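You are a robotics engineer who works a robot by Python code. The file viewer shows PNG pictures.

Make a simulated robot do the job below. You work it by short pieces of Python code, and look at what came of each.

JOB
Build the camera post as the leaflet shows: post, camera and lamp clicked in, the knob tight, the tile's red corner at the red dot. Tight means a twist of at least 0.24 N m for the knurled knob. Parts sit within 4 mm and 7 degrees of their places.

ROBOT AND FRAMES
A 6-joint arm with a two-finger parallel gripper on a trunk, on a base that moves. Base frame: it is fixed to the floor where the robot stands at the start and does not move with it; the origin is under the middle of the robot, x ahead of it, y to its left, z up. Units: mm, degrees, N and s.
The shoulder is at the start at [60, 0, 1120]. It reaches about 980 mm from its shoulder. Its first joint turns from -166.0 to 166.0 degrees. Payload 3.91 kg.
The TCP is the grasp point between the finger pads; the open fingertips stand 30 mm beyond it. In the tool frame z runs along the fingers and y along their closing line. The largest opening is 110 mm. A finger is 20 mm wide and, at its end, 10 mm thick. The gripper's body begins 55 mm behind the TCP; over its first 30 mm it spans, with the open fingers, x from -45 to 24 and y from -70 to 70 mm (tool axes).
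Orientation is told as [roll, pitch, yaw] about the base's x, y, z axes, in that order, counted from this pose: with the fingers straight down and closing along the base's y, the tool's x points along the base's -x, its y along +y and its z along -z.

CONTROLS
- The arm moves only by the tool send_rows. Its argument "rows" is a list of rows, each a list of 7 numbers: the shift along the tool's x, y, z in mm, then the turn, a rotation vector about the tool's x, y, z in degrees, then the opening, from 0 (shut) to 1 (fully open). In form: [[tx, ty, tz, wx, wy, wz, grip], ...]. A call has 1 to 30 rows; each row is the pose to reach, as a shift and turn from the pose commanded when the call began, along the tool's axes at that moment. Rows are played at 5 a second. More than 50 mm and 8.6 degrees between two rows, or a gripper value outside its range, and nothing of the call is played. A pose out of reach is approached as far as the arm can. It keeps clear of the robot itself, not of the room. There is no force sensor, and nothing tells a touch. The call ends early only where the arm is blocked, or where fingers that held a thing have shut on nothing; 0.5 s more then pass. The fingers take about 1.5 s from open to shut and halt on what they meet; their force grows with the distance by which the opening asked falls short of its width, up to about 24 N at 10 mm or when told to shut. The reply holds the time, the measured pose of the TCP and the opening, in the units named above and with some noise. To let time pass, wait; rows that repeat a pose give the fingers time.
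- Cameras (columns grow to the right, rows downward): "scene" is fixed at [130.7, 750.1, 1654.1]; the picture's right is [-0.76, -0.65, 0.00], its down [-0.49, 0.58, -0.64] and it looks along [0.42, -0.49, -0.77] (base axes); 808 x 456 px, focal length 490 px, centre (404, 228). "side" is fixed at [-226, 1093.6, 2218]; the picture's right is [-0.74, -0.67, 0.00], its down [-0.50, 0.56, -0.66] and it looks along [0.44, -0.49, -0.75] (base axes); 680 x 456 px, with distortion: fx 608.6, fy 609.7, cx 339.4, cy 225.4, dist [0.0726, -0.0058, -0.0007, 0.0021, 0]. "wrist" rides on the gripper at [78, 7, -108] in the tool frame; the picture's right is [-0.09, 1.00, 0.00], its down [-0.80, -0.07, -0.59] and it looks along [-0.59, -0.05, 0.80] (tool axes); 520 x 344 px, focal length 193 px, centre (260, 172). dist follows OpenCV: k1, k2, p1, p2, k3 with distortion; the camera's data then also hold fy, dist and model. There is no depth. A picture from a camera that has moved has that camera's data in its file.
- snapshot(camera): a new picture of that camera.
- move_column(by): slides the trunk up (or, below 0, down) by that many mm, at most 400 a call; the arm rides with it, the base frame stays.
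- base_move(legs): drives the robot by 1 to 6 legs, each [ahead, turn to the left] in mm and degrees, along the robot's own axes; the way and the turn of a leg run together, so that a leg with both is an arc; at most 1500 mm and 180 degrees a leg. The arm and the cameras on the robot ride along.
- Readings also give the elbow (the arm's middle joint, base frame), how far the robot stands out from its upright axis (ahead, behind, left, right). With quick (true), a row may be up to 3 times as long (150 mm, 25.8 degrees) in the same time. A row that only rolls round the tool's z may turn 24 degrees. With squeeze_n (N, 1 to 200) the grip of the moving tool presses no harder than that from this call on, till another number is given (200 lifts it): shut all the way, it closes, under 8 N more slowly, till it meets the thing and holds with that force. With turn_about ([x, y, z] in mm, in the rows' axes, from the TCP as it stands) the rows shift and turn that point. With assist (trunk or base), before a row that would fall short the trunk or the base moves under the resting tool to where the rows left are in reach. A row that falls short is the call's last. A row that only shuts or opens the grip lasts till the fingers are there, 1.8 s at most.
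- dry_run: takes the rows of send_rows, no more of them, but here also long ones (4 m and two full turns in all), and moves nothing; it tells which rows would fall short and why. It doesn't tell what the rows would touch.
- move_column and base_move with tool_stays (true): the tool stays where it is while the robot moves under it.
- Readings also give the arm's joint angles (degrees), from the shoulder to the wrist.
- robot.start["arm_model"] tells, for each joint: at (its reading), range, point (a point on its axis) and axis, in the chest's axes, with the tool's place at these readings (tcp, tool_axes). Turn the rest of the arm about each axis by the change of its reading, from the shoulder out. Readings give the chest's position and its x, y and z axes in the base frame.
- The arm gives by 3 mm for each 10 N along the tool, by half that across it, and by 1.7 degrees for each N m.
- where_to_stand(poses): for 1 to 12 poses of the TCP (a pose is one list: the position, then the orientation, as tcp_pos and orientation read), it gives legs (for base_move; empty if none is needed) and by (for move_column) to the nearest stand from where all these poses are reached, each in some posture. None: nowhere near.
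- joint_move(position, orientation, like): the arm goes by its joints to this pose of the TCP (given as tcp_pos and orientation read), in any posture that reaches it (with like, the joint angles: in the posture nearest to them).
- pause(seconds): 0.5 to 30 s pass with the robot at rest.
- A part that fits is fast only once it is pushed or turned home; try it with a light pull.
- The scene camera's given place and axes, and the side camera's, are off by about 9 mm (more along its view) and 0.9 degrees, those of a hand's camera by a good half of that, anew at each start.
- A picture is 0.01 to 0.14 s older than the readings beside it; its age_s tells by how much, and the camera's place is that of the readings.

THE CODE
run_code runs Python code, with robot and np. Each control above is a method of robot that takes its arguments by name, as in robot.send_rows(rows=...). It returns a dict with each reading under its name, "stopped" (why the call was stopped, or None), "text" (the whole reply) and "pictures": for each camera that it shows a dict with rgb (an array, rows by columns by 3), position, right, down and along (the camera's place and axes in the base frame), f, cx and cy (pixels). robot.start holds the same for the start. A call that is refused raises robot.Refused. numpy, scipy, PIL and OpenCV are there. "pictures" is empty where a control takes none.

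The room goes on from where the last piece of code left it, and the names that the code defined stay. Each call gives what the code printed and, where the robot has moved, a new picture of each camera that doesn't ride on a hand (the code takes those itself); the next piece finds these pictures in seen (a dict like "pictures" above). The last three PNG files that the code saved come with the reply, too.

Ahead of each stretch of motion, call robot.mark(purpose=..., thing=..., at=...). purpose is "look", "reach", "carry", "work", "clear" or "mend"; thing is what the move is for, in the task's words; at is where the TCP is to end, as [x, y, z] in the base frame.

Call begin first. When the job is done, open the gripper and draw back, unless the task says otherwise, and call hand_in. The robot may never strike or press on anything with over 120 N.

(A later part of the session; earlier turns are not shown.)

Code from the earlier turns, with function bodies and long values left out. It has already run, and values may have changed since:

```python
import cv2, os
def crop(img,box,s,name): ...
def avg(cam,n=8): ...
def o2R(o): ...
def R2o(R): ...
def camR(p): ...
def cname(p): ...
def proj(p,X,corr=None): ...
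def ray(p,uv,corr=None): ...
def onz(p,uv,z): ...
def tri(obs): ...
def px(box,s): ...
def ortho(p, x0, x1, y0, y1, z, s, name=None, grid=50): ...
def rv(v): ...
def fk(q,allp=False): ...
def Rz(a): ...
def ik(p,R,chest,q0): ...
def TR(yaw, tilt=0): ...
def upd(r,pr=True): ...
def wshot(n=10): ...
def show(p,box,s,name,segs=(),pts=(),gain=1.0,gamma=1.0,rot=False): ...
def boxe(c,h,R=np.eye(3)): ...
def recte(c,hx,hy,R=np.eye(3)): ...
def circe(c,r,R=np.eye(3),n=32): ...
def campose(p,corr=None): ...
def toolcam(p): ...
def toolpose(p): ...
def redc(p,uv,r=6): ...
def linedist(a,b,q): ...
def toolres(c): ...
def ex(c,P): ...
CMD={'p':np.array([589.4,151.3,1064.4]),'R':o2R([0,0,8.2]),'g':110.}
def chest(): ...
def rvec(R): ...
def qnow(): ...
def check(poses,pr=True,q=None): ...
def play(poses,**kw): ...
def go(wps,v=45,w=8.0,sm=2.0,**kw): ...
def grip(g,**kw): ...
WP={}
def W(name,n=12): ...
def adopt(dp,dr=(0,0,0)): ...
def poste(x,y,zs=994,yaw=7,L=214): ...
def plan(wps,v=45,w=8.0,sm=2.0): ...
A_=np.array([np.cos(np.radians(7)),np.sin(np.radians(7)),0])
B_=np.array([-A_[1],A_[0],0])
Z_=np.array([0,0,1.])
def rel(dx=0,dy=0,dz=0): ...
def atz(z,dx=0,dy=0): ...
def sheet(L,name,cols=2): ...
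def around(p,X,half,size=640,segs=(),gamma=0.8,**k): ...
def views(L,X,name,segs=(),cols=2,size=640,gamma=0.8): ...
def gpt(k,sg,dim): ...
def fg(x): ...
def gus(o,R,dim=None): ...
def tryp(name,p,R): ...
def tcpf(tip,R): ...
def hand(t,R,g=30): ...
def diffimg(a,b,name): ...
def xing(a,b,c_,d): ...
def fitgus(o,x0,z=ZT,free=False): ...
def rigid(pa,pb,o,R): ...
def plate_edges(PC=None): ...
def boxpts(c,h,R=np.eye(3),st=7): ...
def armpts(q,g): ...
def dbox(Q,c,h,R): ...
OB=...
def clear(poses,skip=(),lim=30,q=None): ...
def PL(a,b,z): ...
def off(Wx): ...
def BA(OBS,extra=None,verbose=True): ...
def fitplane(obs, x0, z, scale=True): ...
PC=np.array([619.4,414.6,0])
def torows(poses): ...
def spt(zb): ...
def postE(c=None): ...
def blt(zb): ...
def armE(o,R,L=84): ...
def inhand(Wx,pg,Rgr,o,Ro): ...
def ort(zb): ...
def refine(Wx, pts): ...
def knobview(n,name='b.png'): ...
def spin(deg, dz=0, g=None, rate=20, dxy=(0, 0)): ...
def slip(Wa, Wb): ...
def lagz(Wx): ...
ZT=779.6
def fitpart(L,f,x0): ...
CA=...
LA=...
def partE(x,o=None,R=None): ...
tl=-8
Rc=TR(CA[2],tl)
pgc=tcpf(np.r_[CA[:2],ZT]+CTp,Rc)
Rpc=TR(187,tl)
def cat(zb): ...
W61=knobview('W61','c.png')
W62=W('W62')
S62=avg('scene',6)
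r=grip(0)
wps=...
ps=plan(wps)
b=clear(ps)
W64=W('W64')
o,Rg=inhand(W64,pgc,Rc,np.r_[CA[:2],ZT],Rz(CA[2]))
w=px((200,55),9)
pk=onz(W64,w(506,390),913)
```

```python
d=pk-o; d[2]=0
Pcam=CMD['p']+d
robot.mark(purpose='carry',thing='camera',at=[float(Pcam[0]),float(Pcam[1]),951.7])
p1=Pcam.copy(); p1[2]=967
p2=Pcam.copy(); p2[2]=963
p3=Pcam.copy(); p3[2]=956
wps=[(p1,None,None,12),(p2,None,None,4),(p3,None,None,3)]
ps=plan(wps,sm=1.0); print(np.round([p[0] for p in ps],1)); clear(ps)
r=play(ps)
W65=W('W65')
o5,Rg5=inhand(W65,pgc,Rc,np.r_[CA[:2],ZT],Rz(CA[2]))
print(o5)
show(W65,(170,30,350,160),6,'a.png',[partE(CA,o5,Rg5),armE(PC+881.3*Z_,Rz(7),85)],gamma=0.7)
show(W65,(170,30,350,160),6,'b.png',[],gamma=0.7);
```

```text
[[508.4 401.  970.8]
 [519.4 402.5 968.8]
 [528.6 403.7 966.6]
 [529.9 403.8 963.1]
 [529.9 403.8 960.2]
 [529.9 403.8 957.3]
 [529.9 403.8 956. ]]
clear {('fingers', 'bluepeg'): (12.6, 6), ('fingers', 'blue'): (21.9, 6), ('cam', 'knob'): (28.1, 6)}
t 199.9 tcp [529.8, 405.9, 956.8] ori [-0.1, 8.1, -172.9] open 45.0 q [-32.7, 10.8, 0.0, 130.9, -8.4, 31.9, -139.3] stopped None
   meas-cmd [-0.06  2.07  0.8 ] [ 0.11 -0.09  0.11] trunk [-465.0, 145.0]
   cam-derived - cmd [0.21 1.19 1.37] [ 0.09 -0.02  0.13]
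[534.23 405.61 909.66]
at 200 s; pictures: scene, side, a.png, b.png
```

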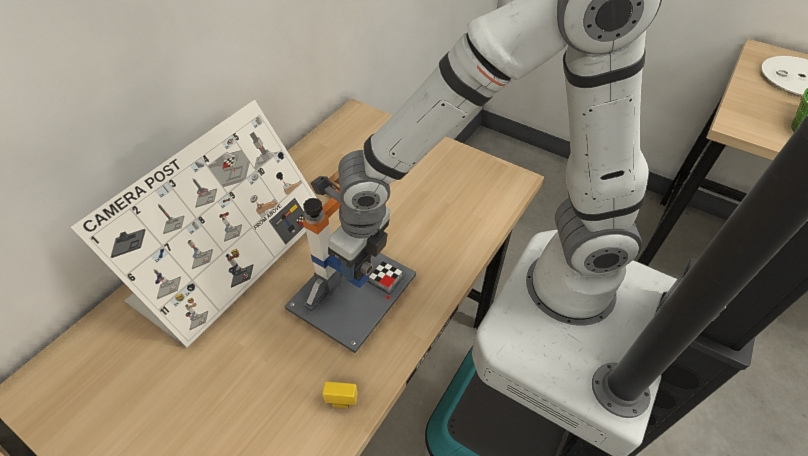

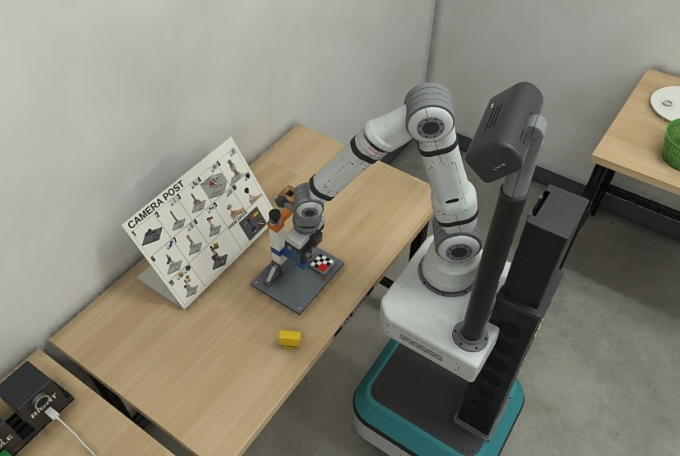

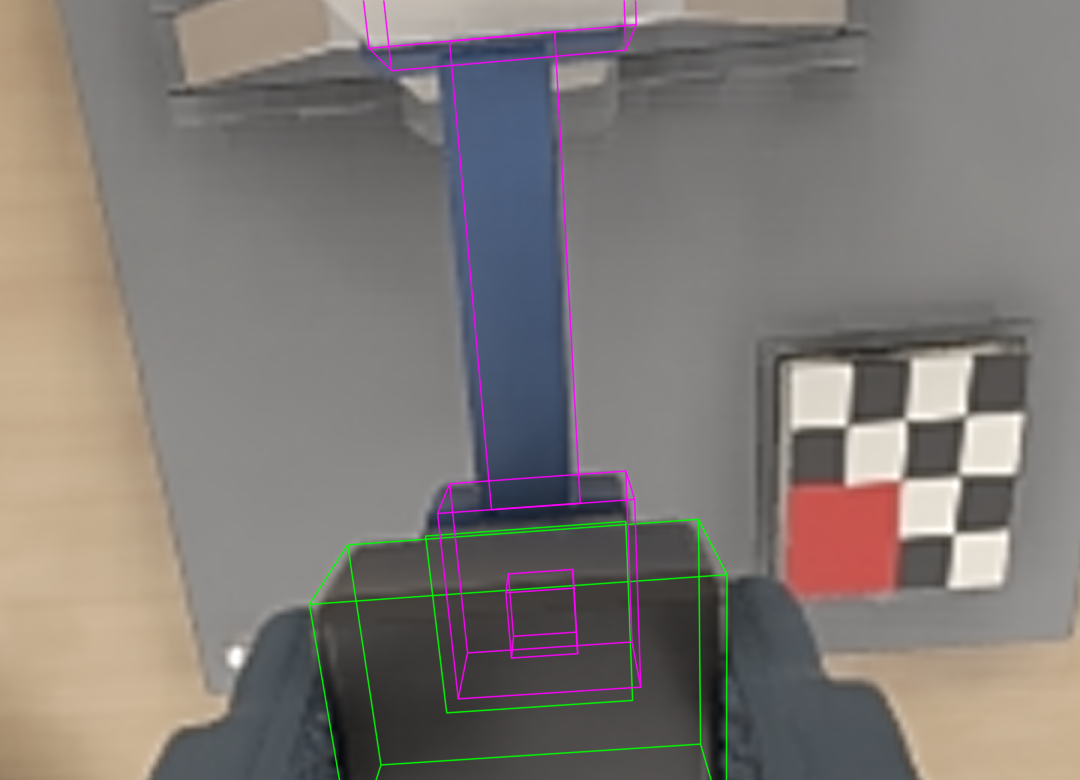

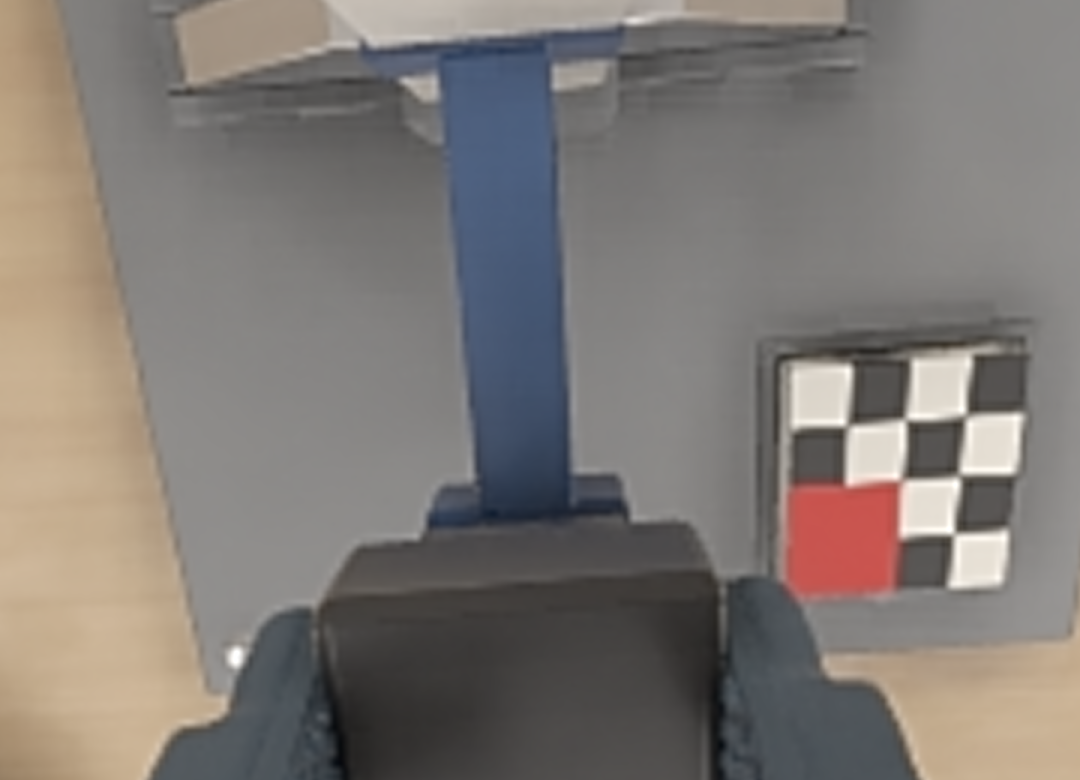

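```python
robot.mark(purpose='work',thing='camera',at=[float(Pcam[0]),float(Pcam[1]),951.0])
def zrows(zs): return [(np.r_[CMD['p'][:2],z],CMD['R'],CMD['g']) for z in zs]
r=play(zrows([953,950.5,948,945.5,943.5]))
W66=W('W66')
o6,Rg6=inhand(W66,pgc,Rc,np.r_[CA[:2],ZT],Rz(CA[2]))
print(o6)
show(W66,(170,30,350,160),6,'a.png',[partE(CA,o6,Rg6),armE(PC+881.3*Z_,Rz(7),85)],gamma=0.7)
S=avg('scene',8); D=avg('side',8)
views([(S,30),(D,24)],PL(-85,0,910),'b.png',[],cols=2,size=600,gamma=0.6);
```

```text
t 201.1 tcp [529.0, 404.2, 949.5] ori [-0.1, 8.8, -173.0] open 45.0 q [-32.8, 11.5, 0.0, 131.7, -9.6, 29.7, -138.0] stopped None
   meas-cmd [-0.86  0.37  6.  ] [ 0.2  -0.78  0.01] trunk [-465.0, 145.0]
   cam-derived - cmd [-0.07 -0.42  6.17] [ 0.26 -0.86  0.1 ]
[534.64 404.14 902.03]
at 201 s; pictures: scene, side, a.png, b.png
```

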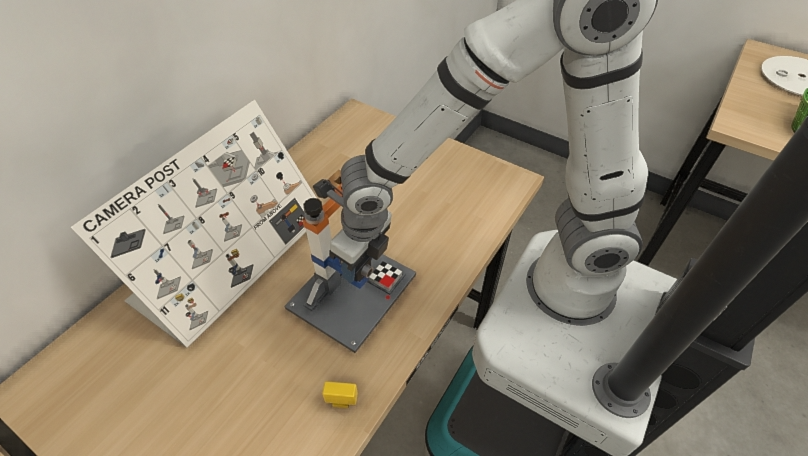

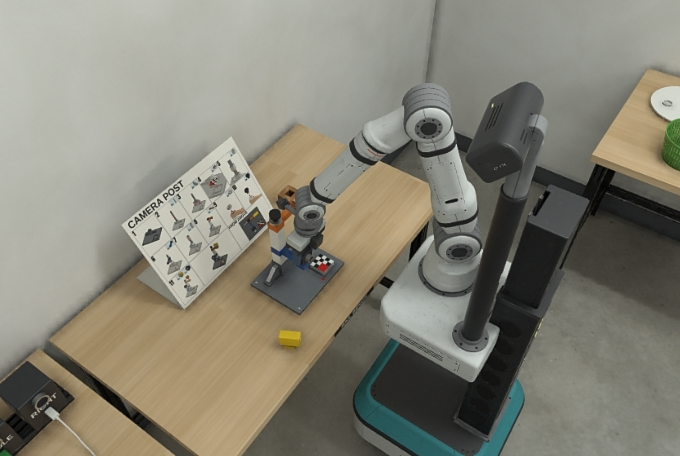

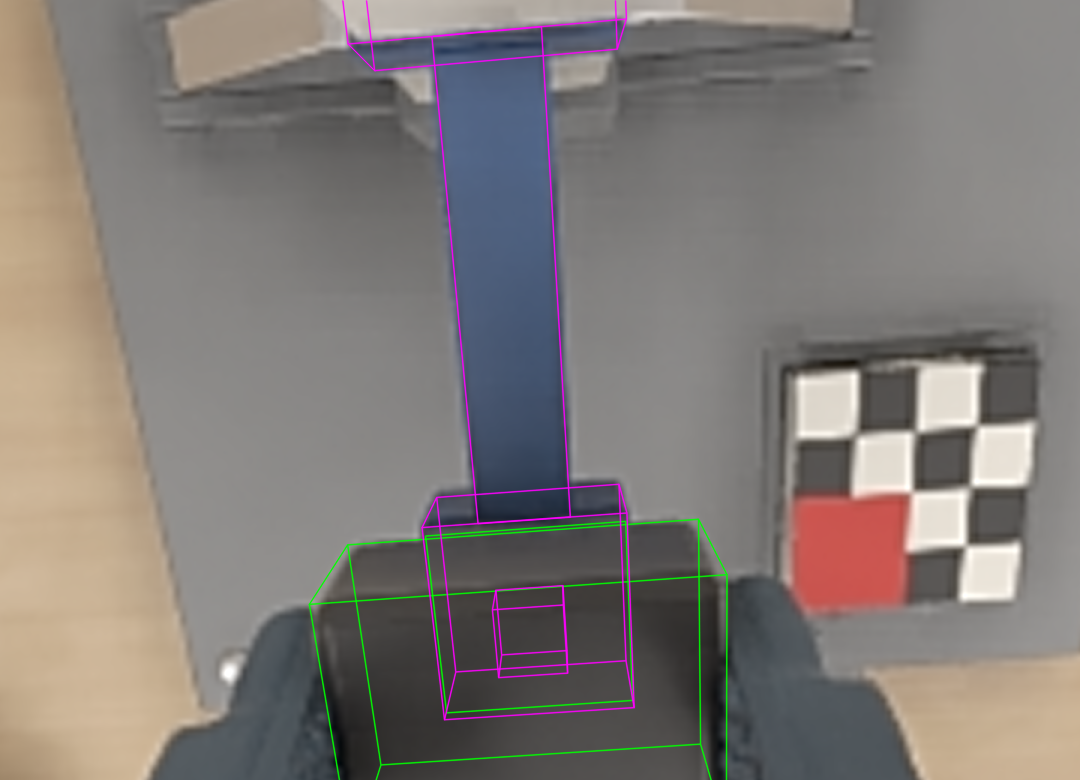

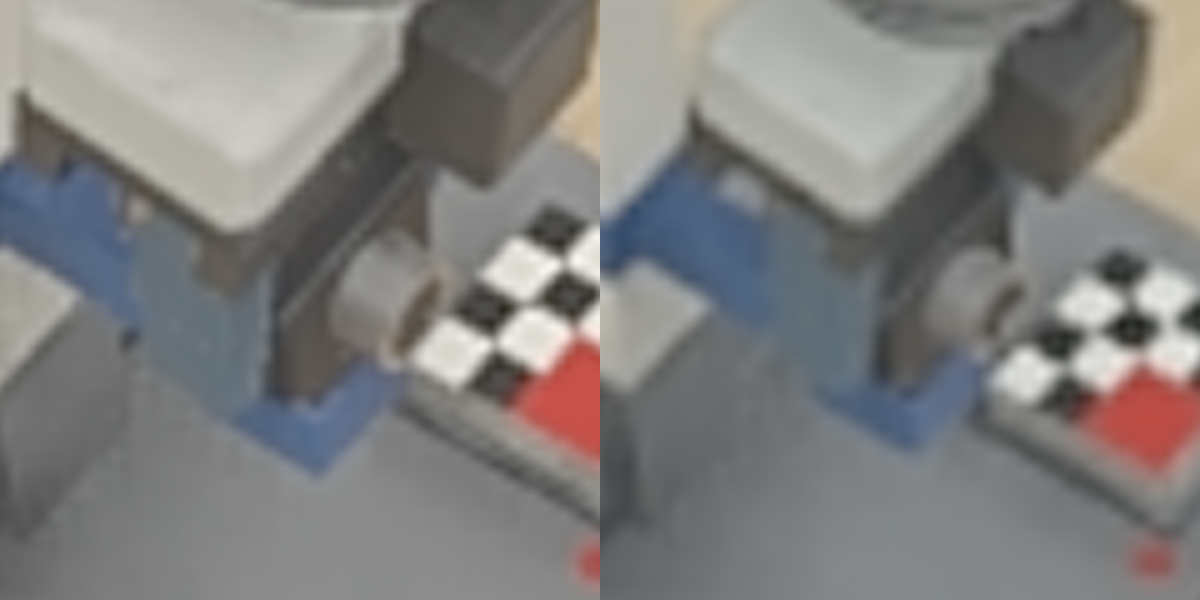

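```python
robot.mark(purpose='work',thing='camera',at=[float(Pcam[0]),float(Pcam[1]),954.5])
r=play(zrows([947,950.5,952.7,954.5]))
W67=W('W67')
o7,Rg7=inhand(W67,pgc,Rc,np.r_[CA[:2],ZT],Rz(CA[2]))
print(o7)
ims=[show(Wx,(200,20,340,140),4,None,[],gamma=0.7) for Wx in (W65,W66,W67)]
sheet(ims,'a.png',3)
def gray(p): return np.asarray(p['rgb'],np.float32).mean(2)
def ecc(a,b,box):
    x0,y0,x1,y1=box
    T=gray(a)[y0:y1,x0:x1]; M=np.array([[1,0,x0],[0,1,y0]],np.float32)
    cc,M=cv2.findTransformECC(T,gray(b),M,cv2.MOTION_AFFINE,(3,300,1e-7),None,1)
    c=np.array([(x1-x0)/2,(y1-y0)/2,1]); return round(cc,4),np.round(M[:,:2],4).tolist(),np.round(M@c-np.array([x0,y0])-c[:2],2)
for a,b in ((W66,W65),(W66,W67)):
    print(a['id'],b['id'],'tile',ecc(a,b,(296,84,345,125)),'hub',ecc(a,b,(215,10,290,55)))
```

```text
t 202.1 tcp [529.2, 403.9, 952.4] ori [-0.2, 7.6, -172.8] open 45.0 q [-32.4, 11.3, 0.0, 131.0, -7.8, 31.5, -140.2] stopped None
   meas-cmd [-0.66  0.07 -2.1 ] [0.15 0.42 0.23] trunk [-465.0, 145.0]
   cam-derived - cmd [ 1.37 -0.29 -2.44] [0.13 0.33 0.19]
[535.09 404.17 904.33]
W66 W65 tile (0.9749, [[0.979200005531311, -0.0038999998942017555], [0.001500000013038516, 0.9829999804496765]], array([-1.41, -1.81])) hub (0.974, [[0.9952999949455261, -0.019200000911951065], [-0.007199999876320362, 0.9706000089645386]], array([0.85, 0.74]))
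W66 W67 tile (0.9891, [[0.9940999746322632, -0.0066999997943639755], [-0.001500000013038516, 0.996999979019165]], array([-1.11, -1.85])) hub (0.9579, [[1.033400058746338, 0.022299999371170998], [-0.028599999845027924, 0.9922000169754028]], array([ 0.02, -0.2 ]))
at 202 s; pictures: scene, side, a.png
```

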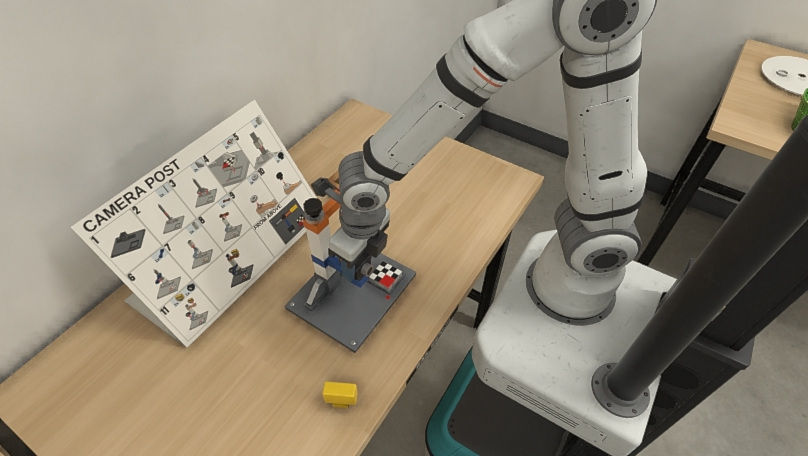

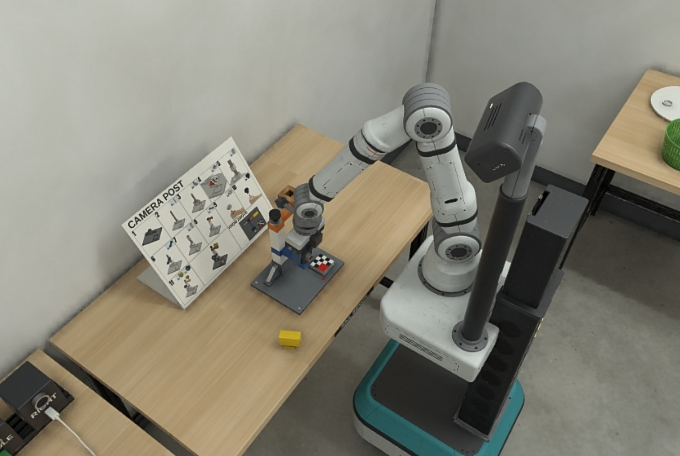

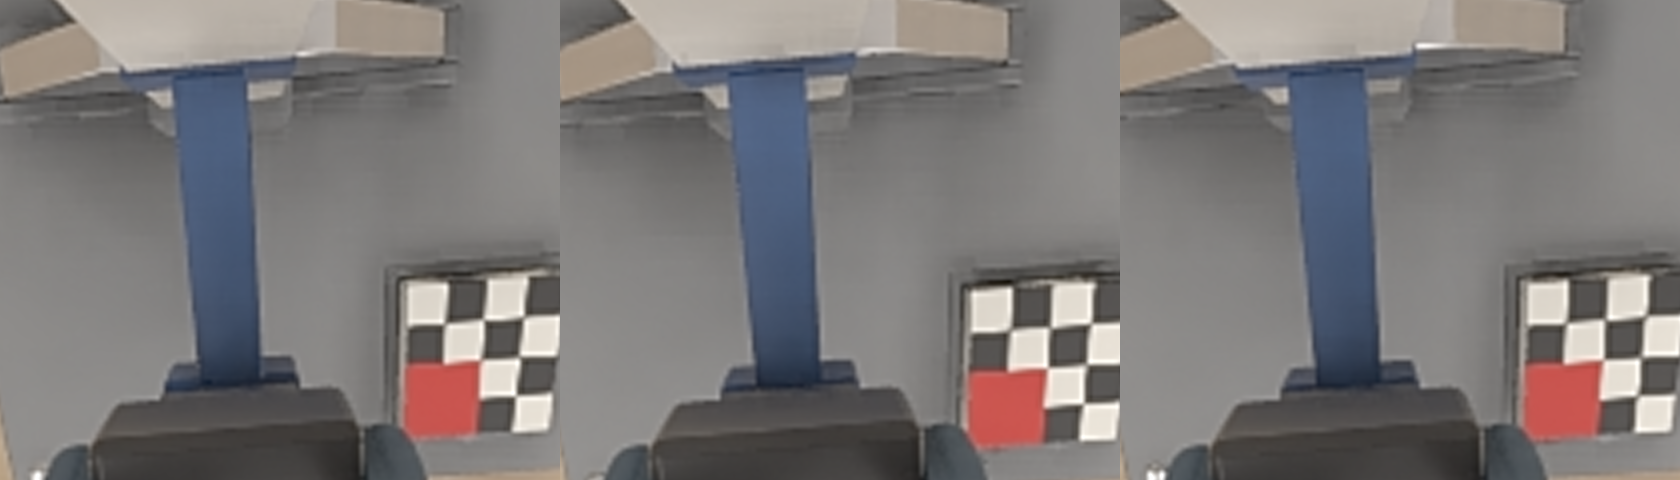

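```python
def ecct(a,b,box):
    x0,y0,x1,y1=box
    T=gray(a)[y0:y1,x0:x1]; M=np.array([[1,0,x0],[0,1,y0]],np.float32)
    cc,M=cv2.findTransformECC(T,gray(b),M,cv2.MOTION_TRANSLATION,(3,300,1e-7),None,1)
    return round(cc,4),np.round(M[:,2]-[x0,y0],2)
for a,b in ((W66,W65),(W66,W67)):
    print(a['id'],b['id'],'padR',ecct(a,b,(262,104,280,114)),'padL',ecct(a,b,(234,105,252,115)),'cambody',ecct(a,b,(276,112,292,130)),ecct(a,b,(216,116,236,132)))
ims=[show(Wx,(225,95,295,135),8,None,[],gamma=0.6) for Wx in (W65,W66,W67)]
sheet(ims,'a.png',3)
```

```text
W66 W65 padR (0.99, array([ 0.23, -0.98])) padL (0.9943, array([ 0.74, -0.92])) cambody (0.9985, array([0.02, 0.02])) (0.9985, array([ 0.01, -0.02]))
W66 W67 padR (0.9968, array([0.02, 0.2 ])) padL (0.9979, array([0.02, 0.27])) cambody (0.999, array([-0.  ,  0.01])) (0.9993, array([-0.03, -0.02]))
at 202 s; pictures: a.png
```

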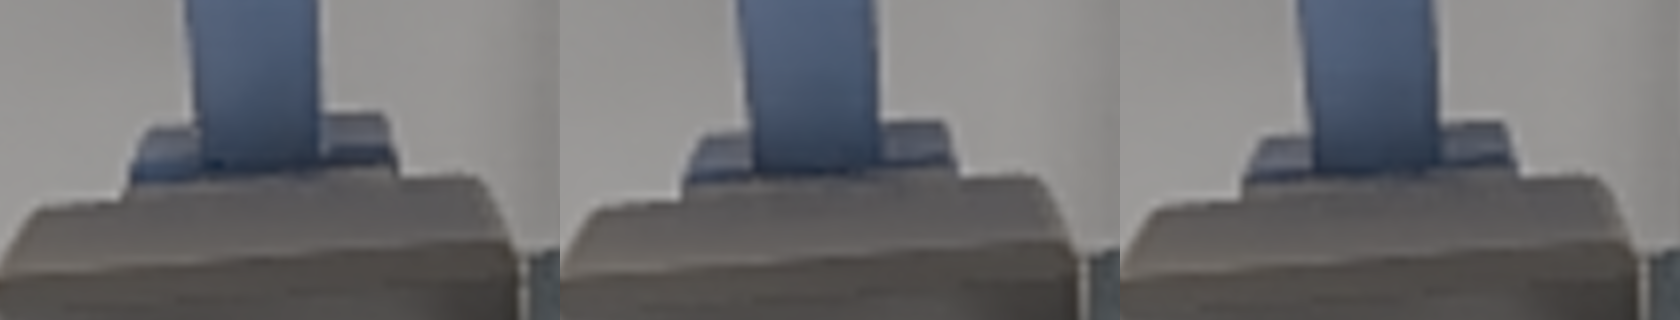

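```python
print(CA,LA)
print({k:(np.round(v[0]),np.round(v[1])) for k,v in OB.items()})
X=PL(-85+14,-14,903.3); print('px per mm up',proj(W66,X-Z_)-proj(W66,X))
OB['cammount']=(PL(-85-5,0,903.3+CA[5]/2),np.array([CA[3]+8,CA[4],CA[5]/2]),Rz(7))
S=avg('scene',10); D=avg('side',10)
views([(S,30),(D,22)],np.r_[LA[:2],ZT+25],'b.png',[partE(LA)],cols=2,size=600,gamma=0.9)
Rl=TR(LA[2]+270,0)
pgl=tcpf(np.r_[LA[:2],ZT+20],Rl); print(pgl)
sv=dict(CMD)
CMD['p']=np.r_[Pcam[:2],951.0]; CMD['g']=62
wps=[(CMD['p']+40*Z_-6*A_,None,None,22),(CMD['p']+52*Z_-40*A_+25*B_,None,None,35),(pgl+110*Z_+np.array([10,-20,0]),None,None,40),(pgl+55*Z_,Rl,52,30)]
ps=plan(wps); check(ps); clear(ps); print(np.round([np.r_[p[0],p[2]] for p in ps],1))
CMD.update(sv)
```

```text
[910.25 -14.   -13.87  15.39  22.39  39.11  12.38  13.05  13.81] [430.82 567.59 -55.48  11.41  26.85  49.15  13.14  13.77  14.5 ]
{'post': (array([619., 415., 898.]), array([ 16,  16, 109])), 'stud': (array([ 620.,  415., 1015.]), array([4, 4, 9])), 'sock': (array([620., 415., 815.]), array([18, 18, 25])), 'leaf': (array([829., 489., 912.]), array([149., 210.,   2.])), 'lamp': (array([431., 568., 806.]), array([11., 27., 26.])), 'holder': (array([801, 195, 800]), array([28, 28, 20])), 'table': (array([700, 400, 770]), array([400, 700,  10])), 'blue': (array([579., 410., 892.]), array([57, 16, 11])), 'bluepeg': (array([535., 404., 908.]), array([5, 5, 5])), 'wall': (array([1028.,  328., 1000.]), array([ 30, 900, 800])), 'orange': (array([624., 374., 996.]), array([16, 57, 11])), 'orpeg': (array([ 630.,  330., 1012.]), array([5, 5, 5])), 'knob': (array([ 619.,  415., 1022.]), array([16, 16, 16]))}
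px per mm up [-0.07 -0.24]
[430.82 567.59 829.6 ]
rows 13 ok True err 0.0 min [ -55.    5.  118.  -11.   32. -152.] max [ -33.   28.  131.    0.   39. -118.] end [ -55.   28.  118.    0.   34. -152.]
clear {('fingers', 'blue'): (24.9, 0), ('fingers', 'bluepeg'): (27.9, 0), ('fingers', 'cammount'): (8.0, 2), ('cam', 'knob'): (26.3, 0), ('fingers', 'lamp'): (27.2, 12)}
[[529.1 403.7 956.3  62. ]
 [526.8 403.5 970.6  62. ]
 [516.8 407.7 987.9  62. ]
 [498.1 421.3 996.4  62. ]
 [479.5 446.5 990.6  62. ]
 [466.9 477.9 975.3  62. ]
 [454.9 510.  958.9  62. ]
 [444.8 536.6 942.8  61.5]
 [438.8 551.4 927.6  59.8]
 [436.  557.3 913.   57.2]
 [433.3 562.5 898.5  54.5]
 [431.5 566.2 888.3  52.7]
 [430.8 567.6 884.6  52. ]]
at 202 s; pictures: b.png
```

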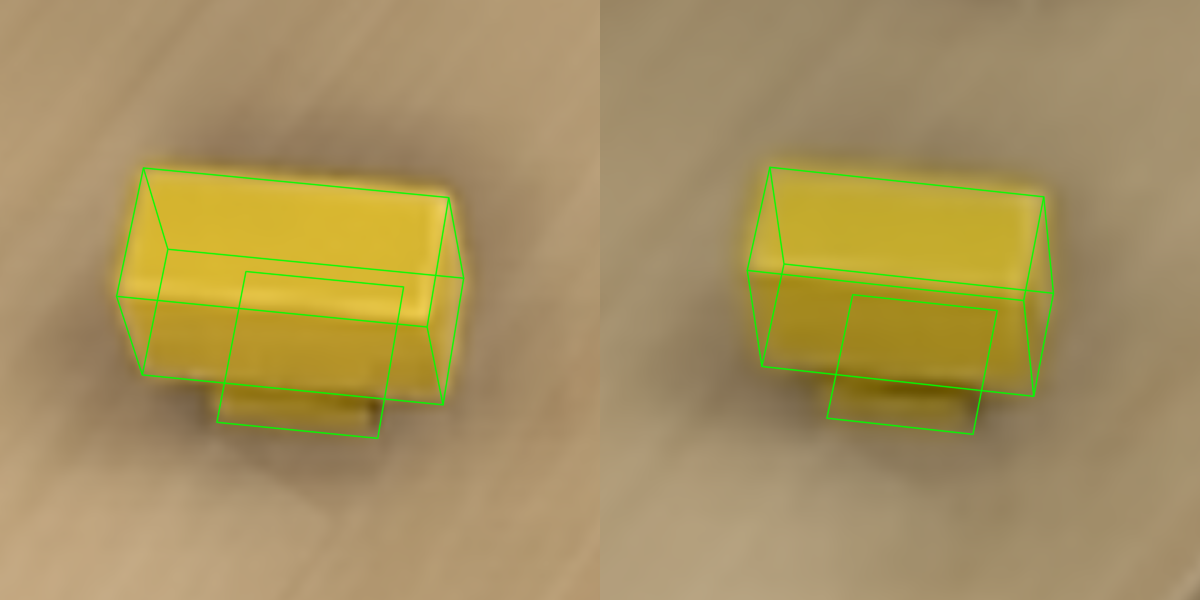

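```python
robot.mark(purpose='clear',thing='camera',at=[498.0,421.0,996.0])
p0=np.r_[Pcam[:2],951.0]
r=play([(p0,CMD['R'],0),(p0,CMD['R'],62)])
robot.mark(purpose='reach',thing='lamp',at=[float(v) for v in pgl])
wps=[(CMD['p']+40*Z_-6*A_,None,None,22),(CMD['p']+48*Z_-40*A_+25*B_,None,None,35),(pgl+110*Z_+np.array([10,-20,0]),TR(208,-2),None,40),(pgl+55*Z_,Rl,52,30)]
ps=plan(wps); assert check(ps); clear(ps)
r=play(ps)
W68=W('W68')
S=avg('scene',10); D=avg('side',10)
views([(W68,50)],np.r_[LA[:2],ZT+30],'a.png',[partE(LA)],cols=1,size=900,gamma=0.9)
views([(S,30),(D,24),(S,30),(D,24)],PL(-85,0,915),'b.png',[],cols=2,size=500,gamma=0.6);
views([(S,30),(D,24)],PL(-85,0,915),'c.png',[partE(CA,PL(-85.8,0,903.3),Rz(187)),armE(PC+881.3*Z_,Rz(7),85)],cols=2,size=600,gamma=0.6);
```

```text
t 203.0 tcp [529.5, 404.1, 951.2] ori [0.0, 8.2, -172.7] open 62.1 q [-32.7, 11.3, 0.0, 131.2, -8.9, 31.0, -139.0] stopped None
   meas-cmd [-0.36  0.27  0.2 ] [ 0.02 -0.2   0.3 ] trunk [-465.0, 145.0]
rows 11 ok True err 0.0 min [ -55.    6.  118.   -8.   32. -152.] max [ -33.   28.  131.    0.   39. -135.] end [ -55.   28.  118.    0.   34. -152.]
clear {('fingers', 'blue'): (24.7, 0), ('fingers', 'bluepeg'): (27.9, 0), ('fingers', 'cammount'): (8.0, 2), ('cam', 'knob'): (26.5, 0), ('fingers', 'lamp'): (27.2, 10)}
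t 205.8 tcp [430.3, 565.0, 883.9] ori [0.1, 0.0, -145.5] open 53.3 q [-54.7, 28.0, 0.0, 118.0, -0.2, 34.0, -151.5] stopped None
   meas-cmd [-0.52 -2.59 -0.7 ] [-0.08 -0.06 -0.02] trunk [-465.0, 145.0]
   cam-derived - cmd [-0.73 -0.88 -0.48] [-0.05 -0.09 -0.03]
at 206 s; pictures: scene, side, a.png, b.png, c.png
```

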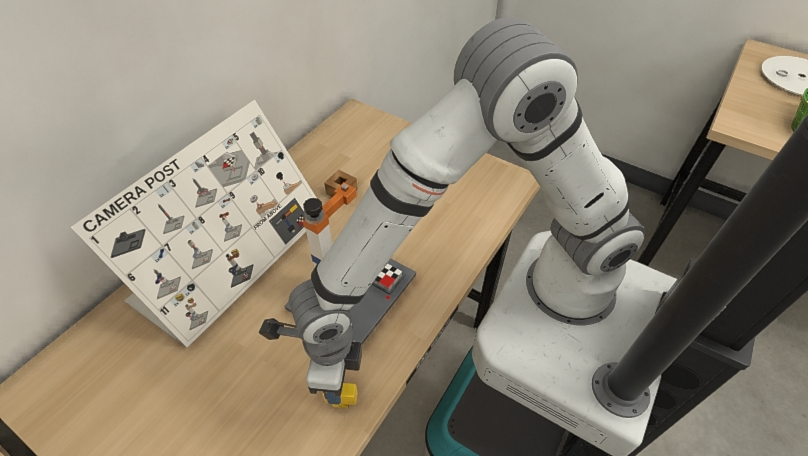

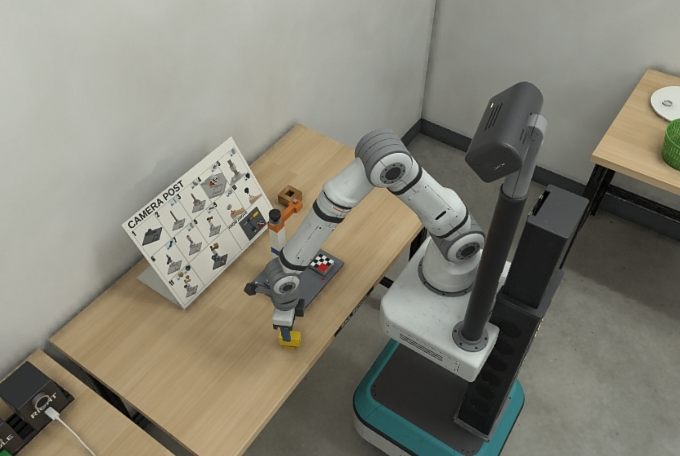

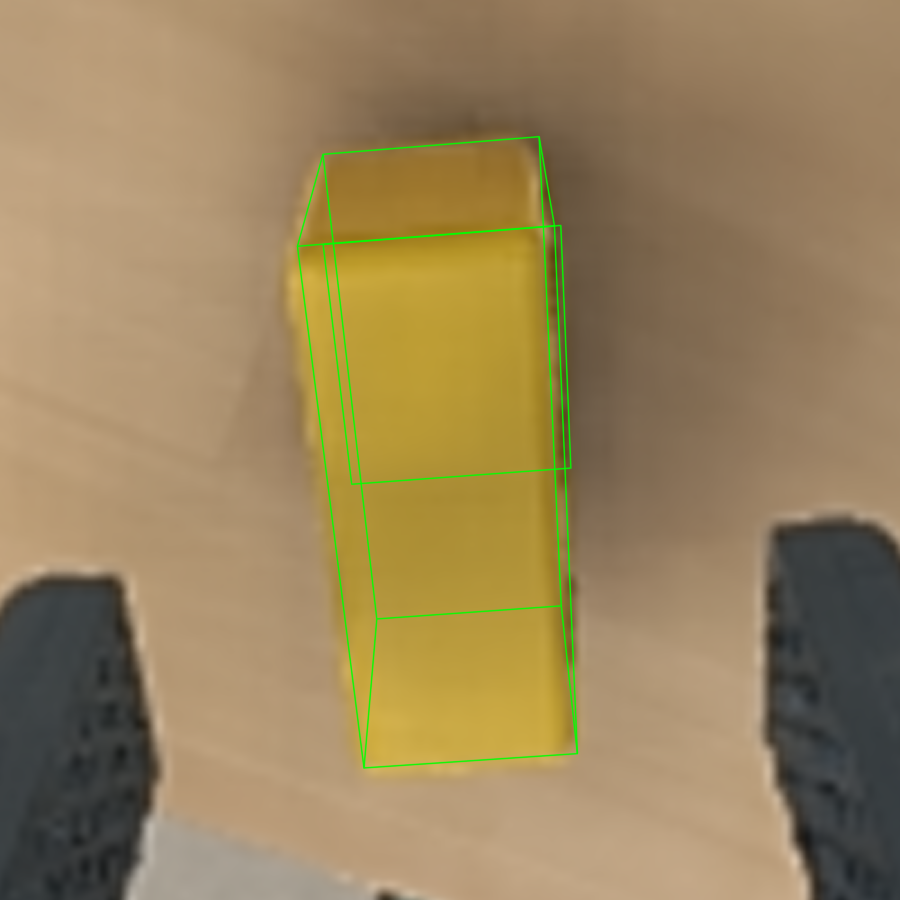

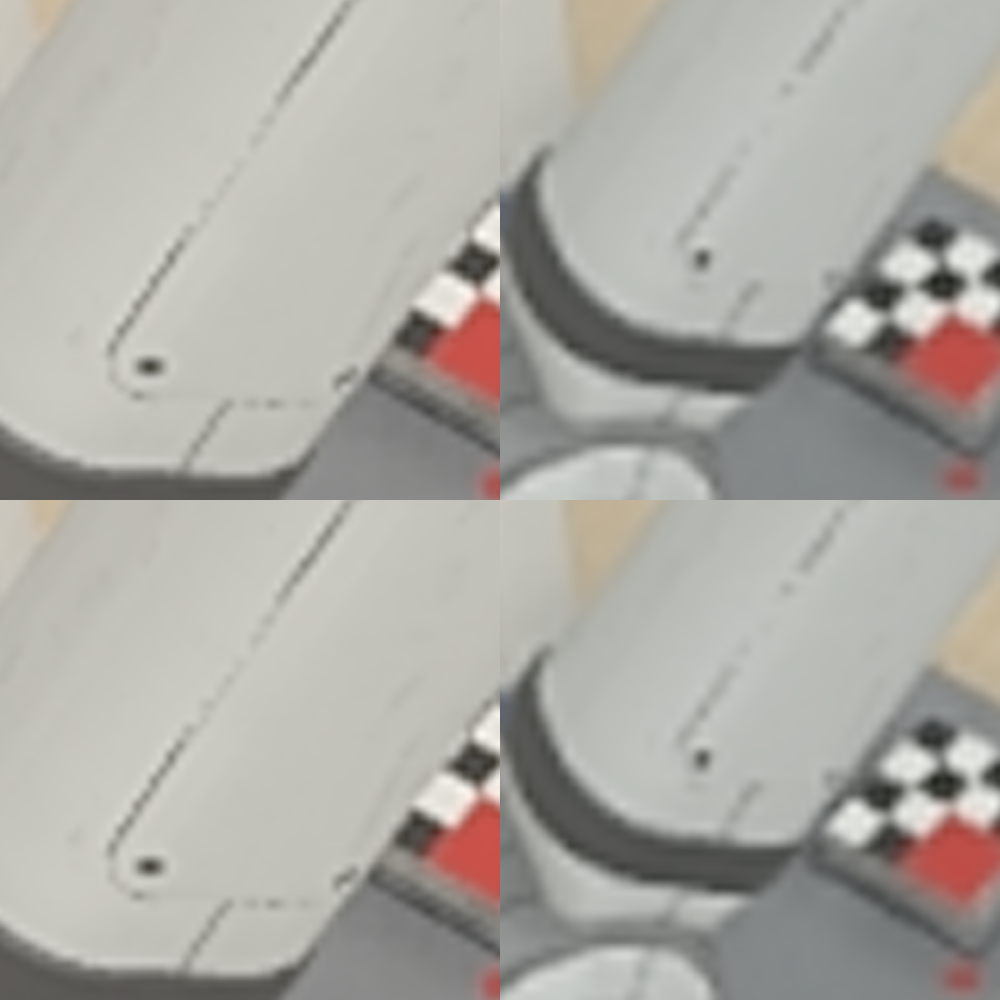

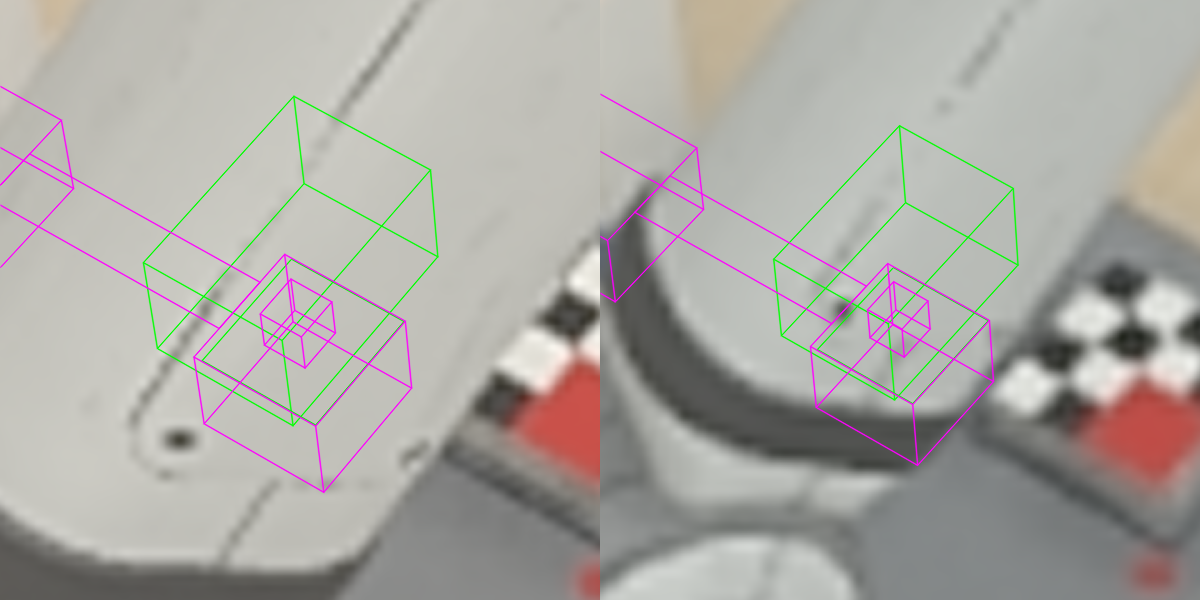

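```python
show(W68,(0,0,520,344),2.4,'a.png',[],gamma=0.8)
show(S,(170,190,320,340),7,'b.png',[],gamma=1.0)
# earlier wrist pictures that show the lamp's front face
c=np.r_[LA[:2],ZT+30]; n=Rz(LA[2])[:,0]; L=[]
for k,p in WP.items():
    try:
        d=np.array(p['position'])-c; uv=proj(p,c)
        if (c-np.array(p['position']))@np.array(p['along'])>50 and 15<uv[0]<505 and 15<uv[1]<330: L.append((d@n/np.linalg.norm(d)**2*1000,k))
    except Exception as e: pass
L.sort(reverse=True); print(L[:8])
views([(WP[k],30) for _,k in L[:4]],c,'c.png',[],cols=4,size=350);
```

```text
[(np.float64(2.802976602073133), 'W18'), (np.float64(2.5472228068953067), 'W17'), (np.float64(2.305593570189929), 'W26'), (np.float64(1.8898240896359966), 'W66'), (np.float64(1.8786319622583474), 'W67'), (np.float64(1.8309483667857498), 'W65'), (np.float64(1.71609218598565), 'W64'), (np.float64(1.6217728356588574), 'W39')]
at 206 s; pictures: a.png, b.png, c.png
```

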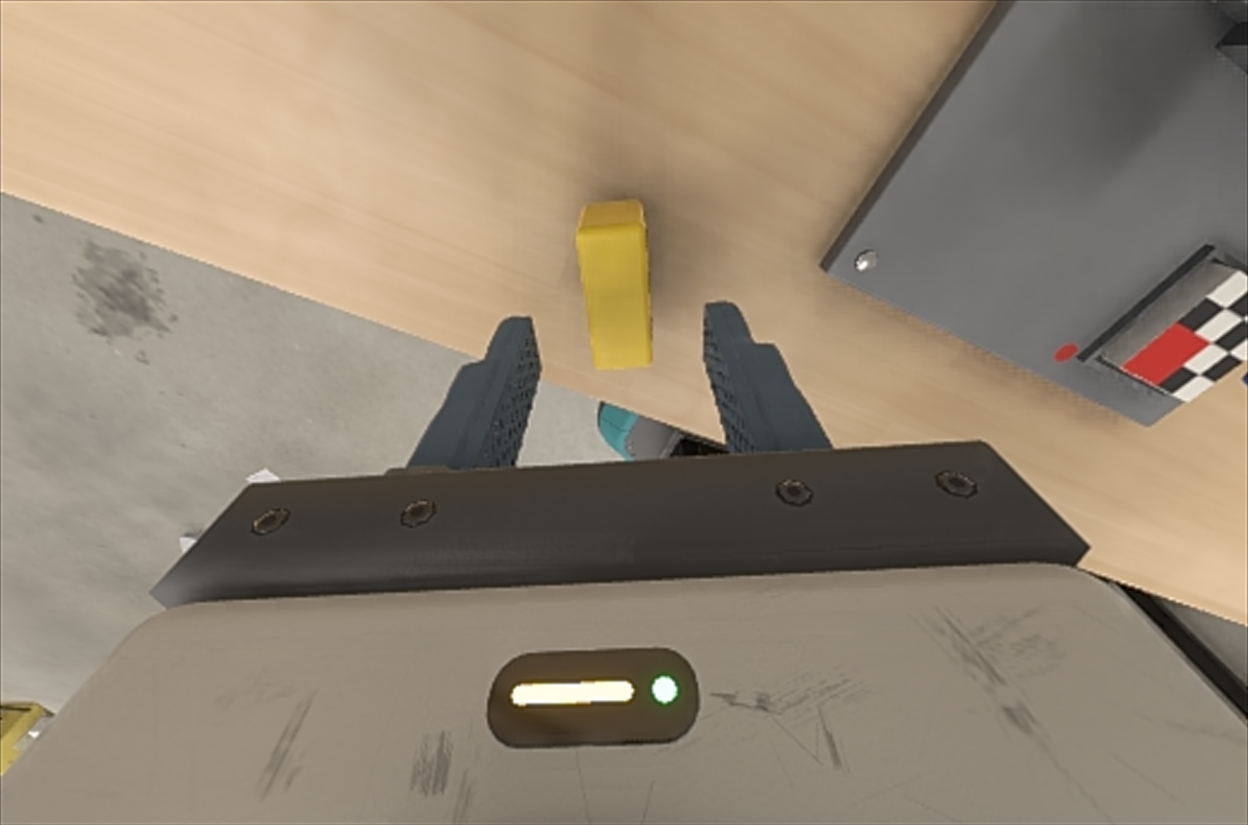

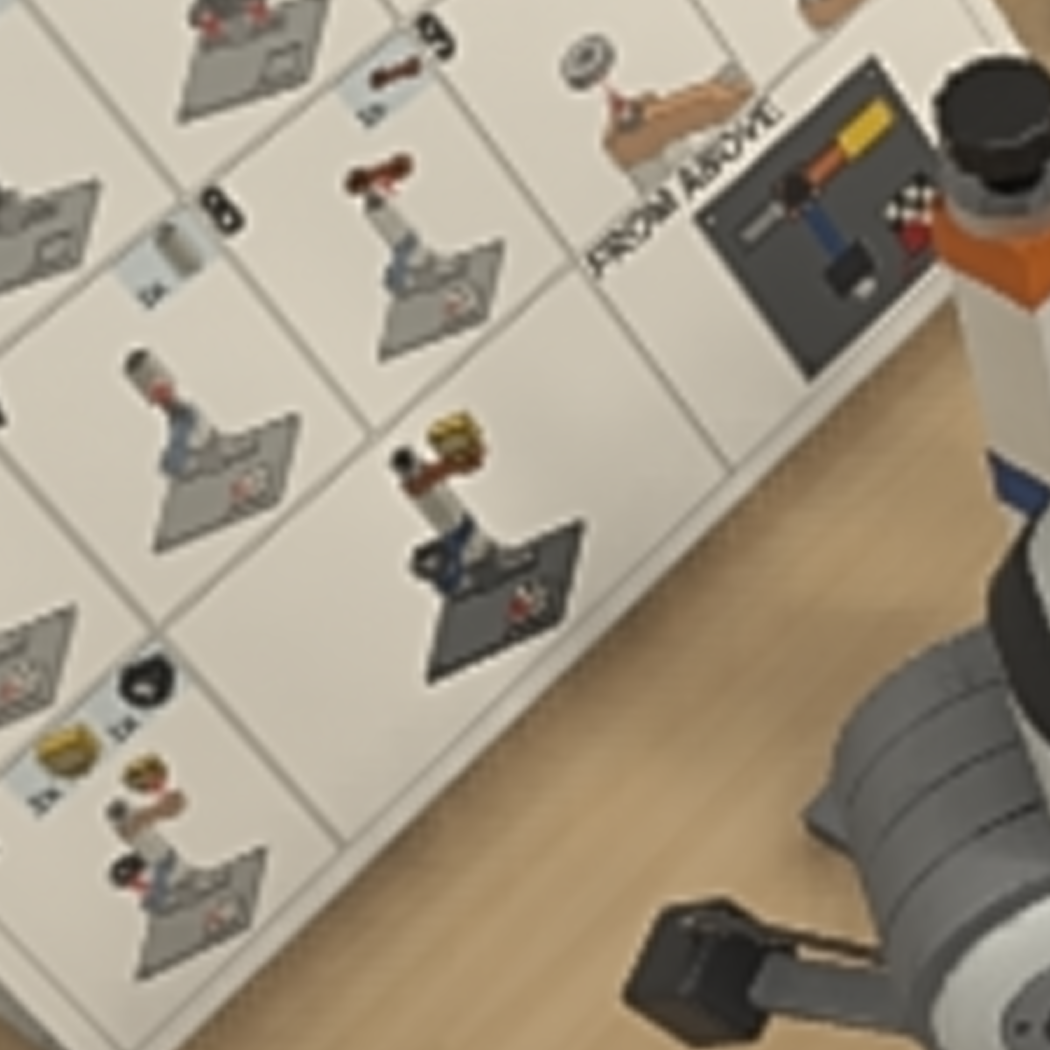

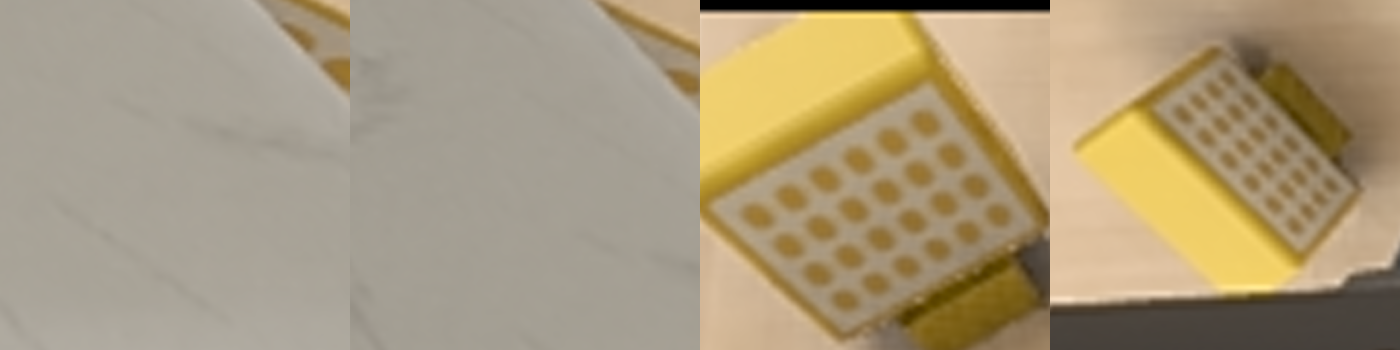

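```python
Rpl=TR(97,0)
def lat(zb,da=0,db=0): return tcpf(PL(da,-85+db,zb+20),Rpl)
# plan check first
sv=dict(CMD); lampOB=OB.pop('lamp')
CMD['p']=pgl.copy(); CMD['g']=24
wps=[(pgl+45*Z_+np.array([3,-5,0]),None,None,25),(np.array([485,470,1010.]),TR(165,0),None,45),(lat(1030,-55,25),TR(108,0),None,40),(lat(1024,-42),Rpl,None,18)]
ps=plan(wps); ok=check(ps); clear(ps); print(np.round([p[0] for p in ps],0))
ok2=check(ps+[(lat(1020),Rpl,24),(lat(998),Rpl,24)]); clear(ps+[(lat(1020),Rpl,24),(lat(1006),Rpl,24)])
CMD.update(sv)
assert ok and ok2
robot.mark(purpose='reach',thing='lamp',at=[float(v) for v in pgl])
ps=plan([(pgl,None,None,18)],sm=1.5)
r=play(ps+[(pgl,Rl,0)])
W69=W('W69')
views([(W69,70)],np.r_[LA[:2],ZT+30],'a.png',[partE(LA)],cols=1,size=900,gamma=0.9);
```

```text
rows 19 ok True err 0.0 min [ -55.    4.  116.    0.   28. -152.] max [-16.  34. 121.   0.  60. -72.] end [-16.   4. 116.   0.  59. -72.]
clear {('fingers', 'table'): (26.0, 0)}
[[ 431.  567.  836.]
 [ 433.  565.  854.]
 [ 436.  558.  877.]
 [ 443.  546.  899.]
 [ 451.  531.  921.]
 [ 459.  516.  942.]
 [ 468.  501.  964.]
 [ 476.  487.  986.]
 [ 485.  472. 1005.]
 [ 495.  455. 1018.]
 [ 507.  439. 1028.]
 [ 520.  422. 1038.]
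 [ 532.  405. 1047.]
 [ 544.  388. 1057.]
 [ 556.  371. 1067.]
 [ 567.  355. 1075.]
 [ 578.  339. 1077.]
 [ 585.  329. 1075.]
 [ 588.  325. 1074.]]
rows 21 ok True err 0.0 min [ -55.    4.  110.    0.   28. -152.] max [-15.  34. 121.   0.  60. -72.] end [-15.  11. 112.   0.  57. -74.]
clear {('fingers', 'table'): (26.0, 0), ('fingers', 'orpeg'): (11.8, 20), ('fingers', 'orange'): (19.5, 20)}
t 208.2 tcp [431.4, 567.1, 828.6] ori [0.1, 0.0, -145.5] open 23.5 q [-54.6, 34.8, 0.0, 118.2, -0.2, 27.0, -151.5] stopped None
   meas-cmd [ 0.58 -0.49 -1.  ] [-0.08 -0.06 -0.02] trunk [-465.0, 145.0]
   cam-derived - cmd [ 1.65 -0.36  0.93] [-0.07 -0.1  -0.07]
at 208 s; pictures: scene, side, a.png
```

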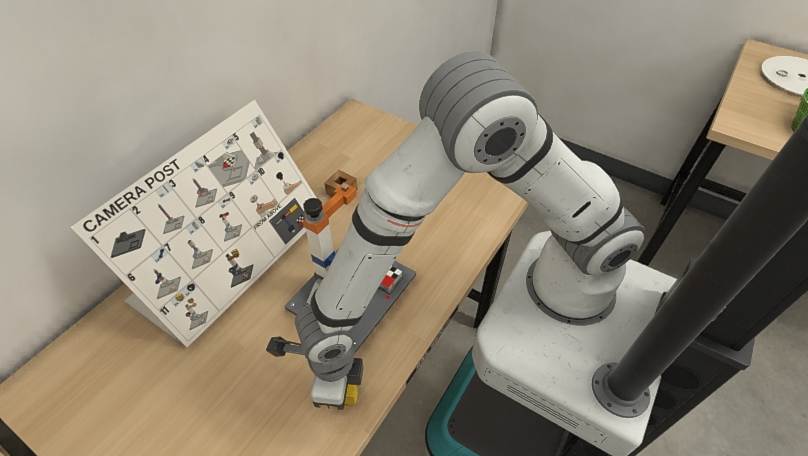

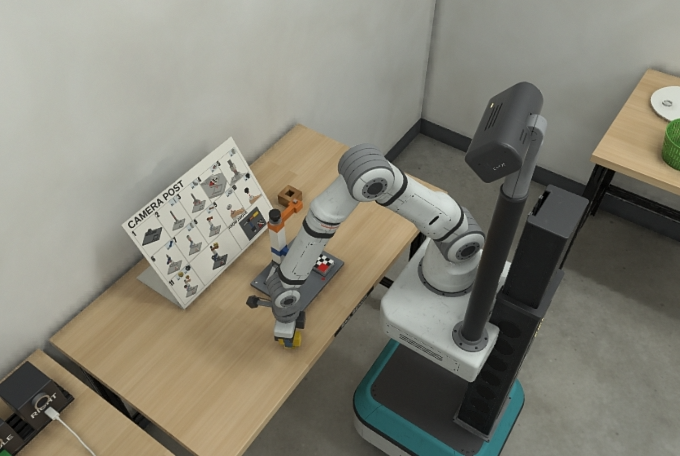

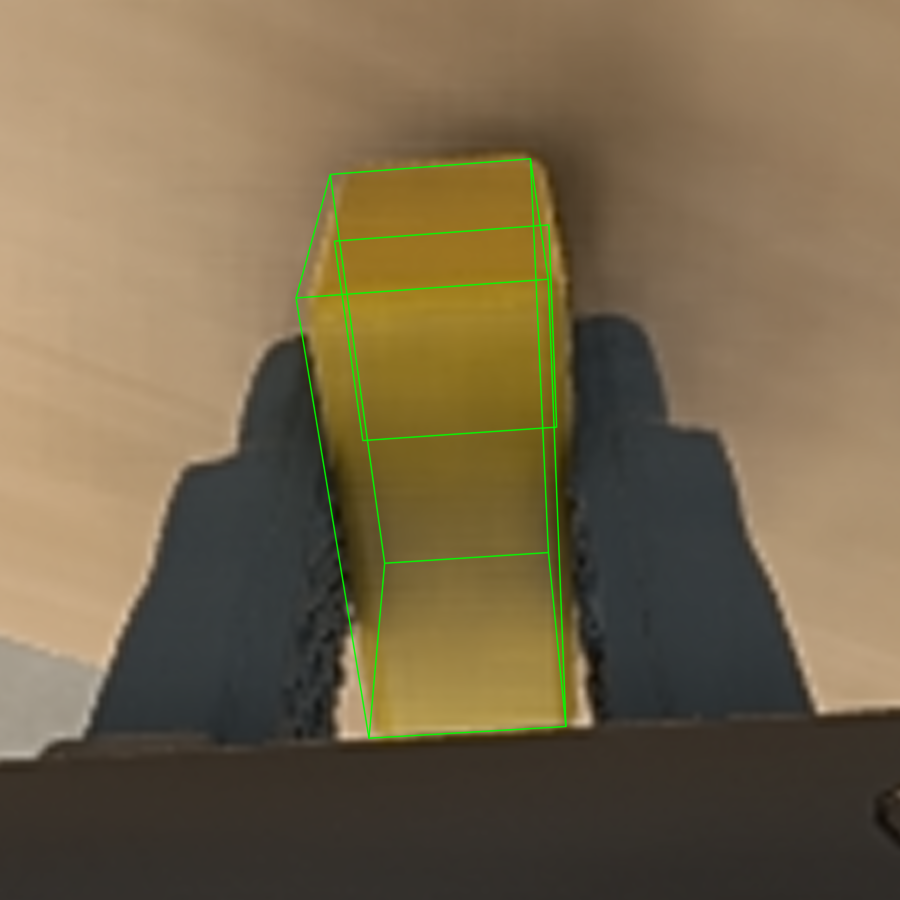

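```python
robot.mark(purpose='carry',thing='lamp',at=[float(v) for v in lat(1006.5)])
wps=[(pgl+45*Z_+np.array([3,-5,0]),None,None,25),(np.array([485,470,1010.]),TR(165,0),None,45),(lat(1030,-55,25),TR(108,0),None,40),(lat(1024,-42),Rpl,None,18)]
r=go(wps)
W70=W('W70')
o,Rg=inhand(W70,pgl,Rl,np.r_[LA[:2],ZT],Rz(LA[2])); print(o)
LB=np.array([LA[0],LA[1],LA[2],12,28,50,12,14,14.])
show(W70,(130,50,330,210),6,'a.png',[partE(LB,o,Rg),armE(PC+984.6*Z_,Rz(97),85)],gamma=0.9)
show(W70,(130,50,330,210),6,'b.png',[],gamma=0.9)
show(W70,(0,0,520,344),2.4,'c.png',[],gamma=0.8);
```

```text
t 212.5 tcp [588.1, 326.6, 1075.5] ori [-0.1, 0.3, 96.8] open 23.5 q [-16.5, 4.2, 0.0, 116.7, -0.4, 59.1, -72.0] stopped None
   meas-cmd [0.03 1.48 1.5 ] [-0.29 -0.14 -0.2 ] trunk [-465.0, 145.0]
   cam-derived - cmd [ 0.22 -0.05  0.86] [-0.32 -0.25 -0.2 ]
[ 588.52  324.79 1024.86]
at 212 s; pictures: scene, side, a.png, b.png, c.png
```

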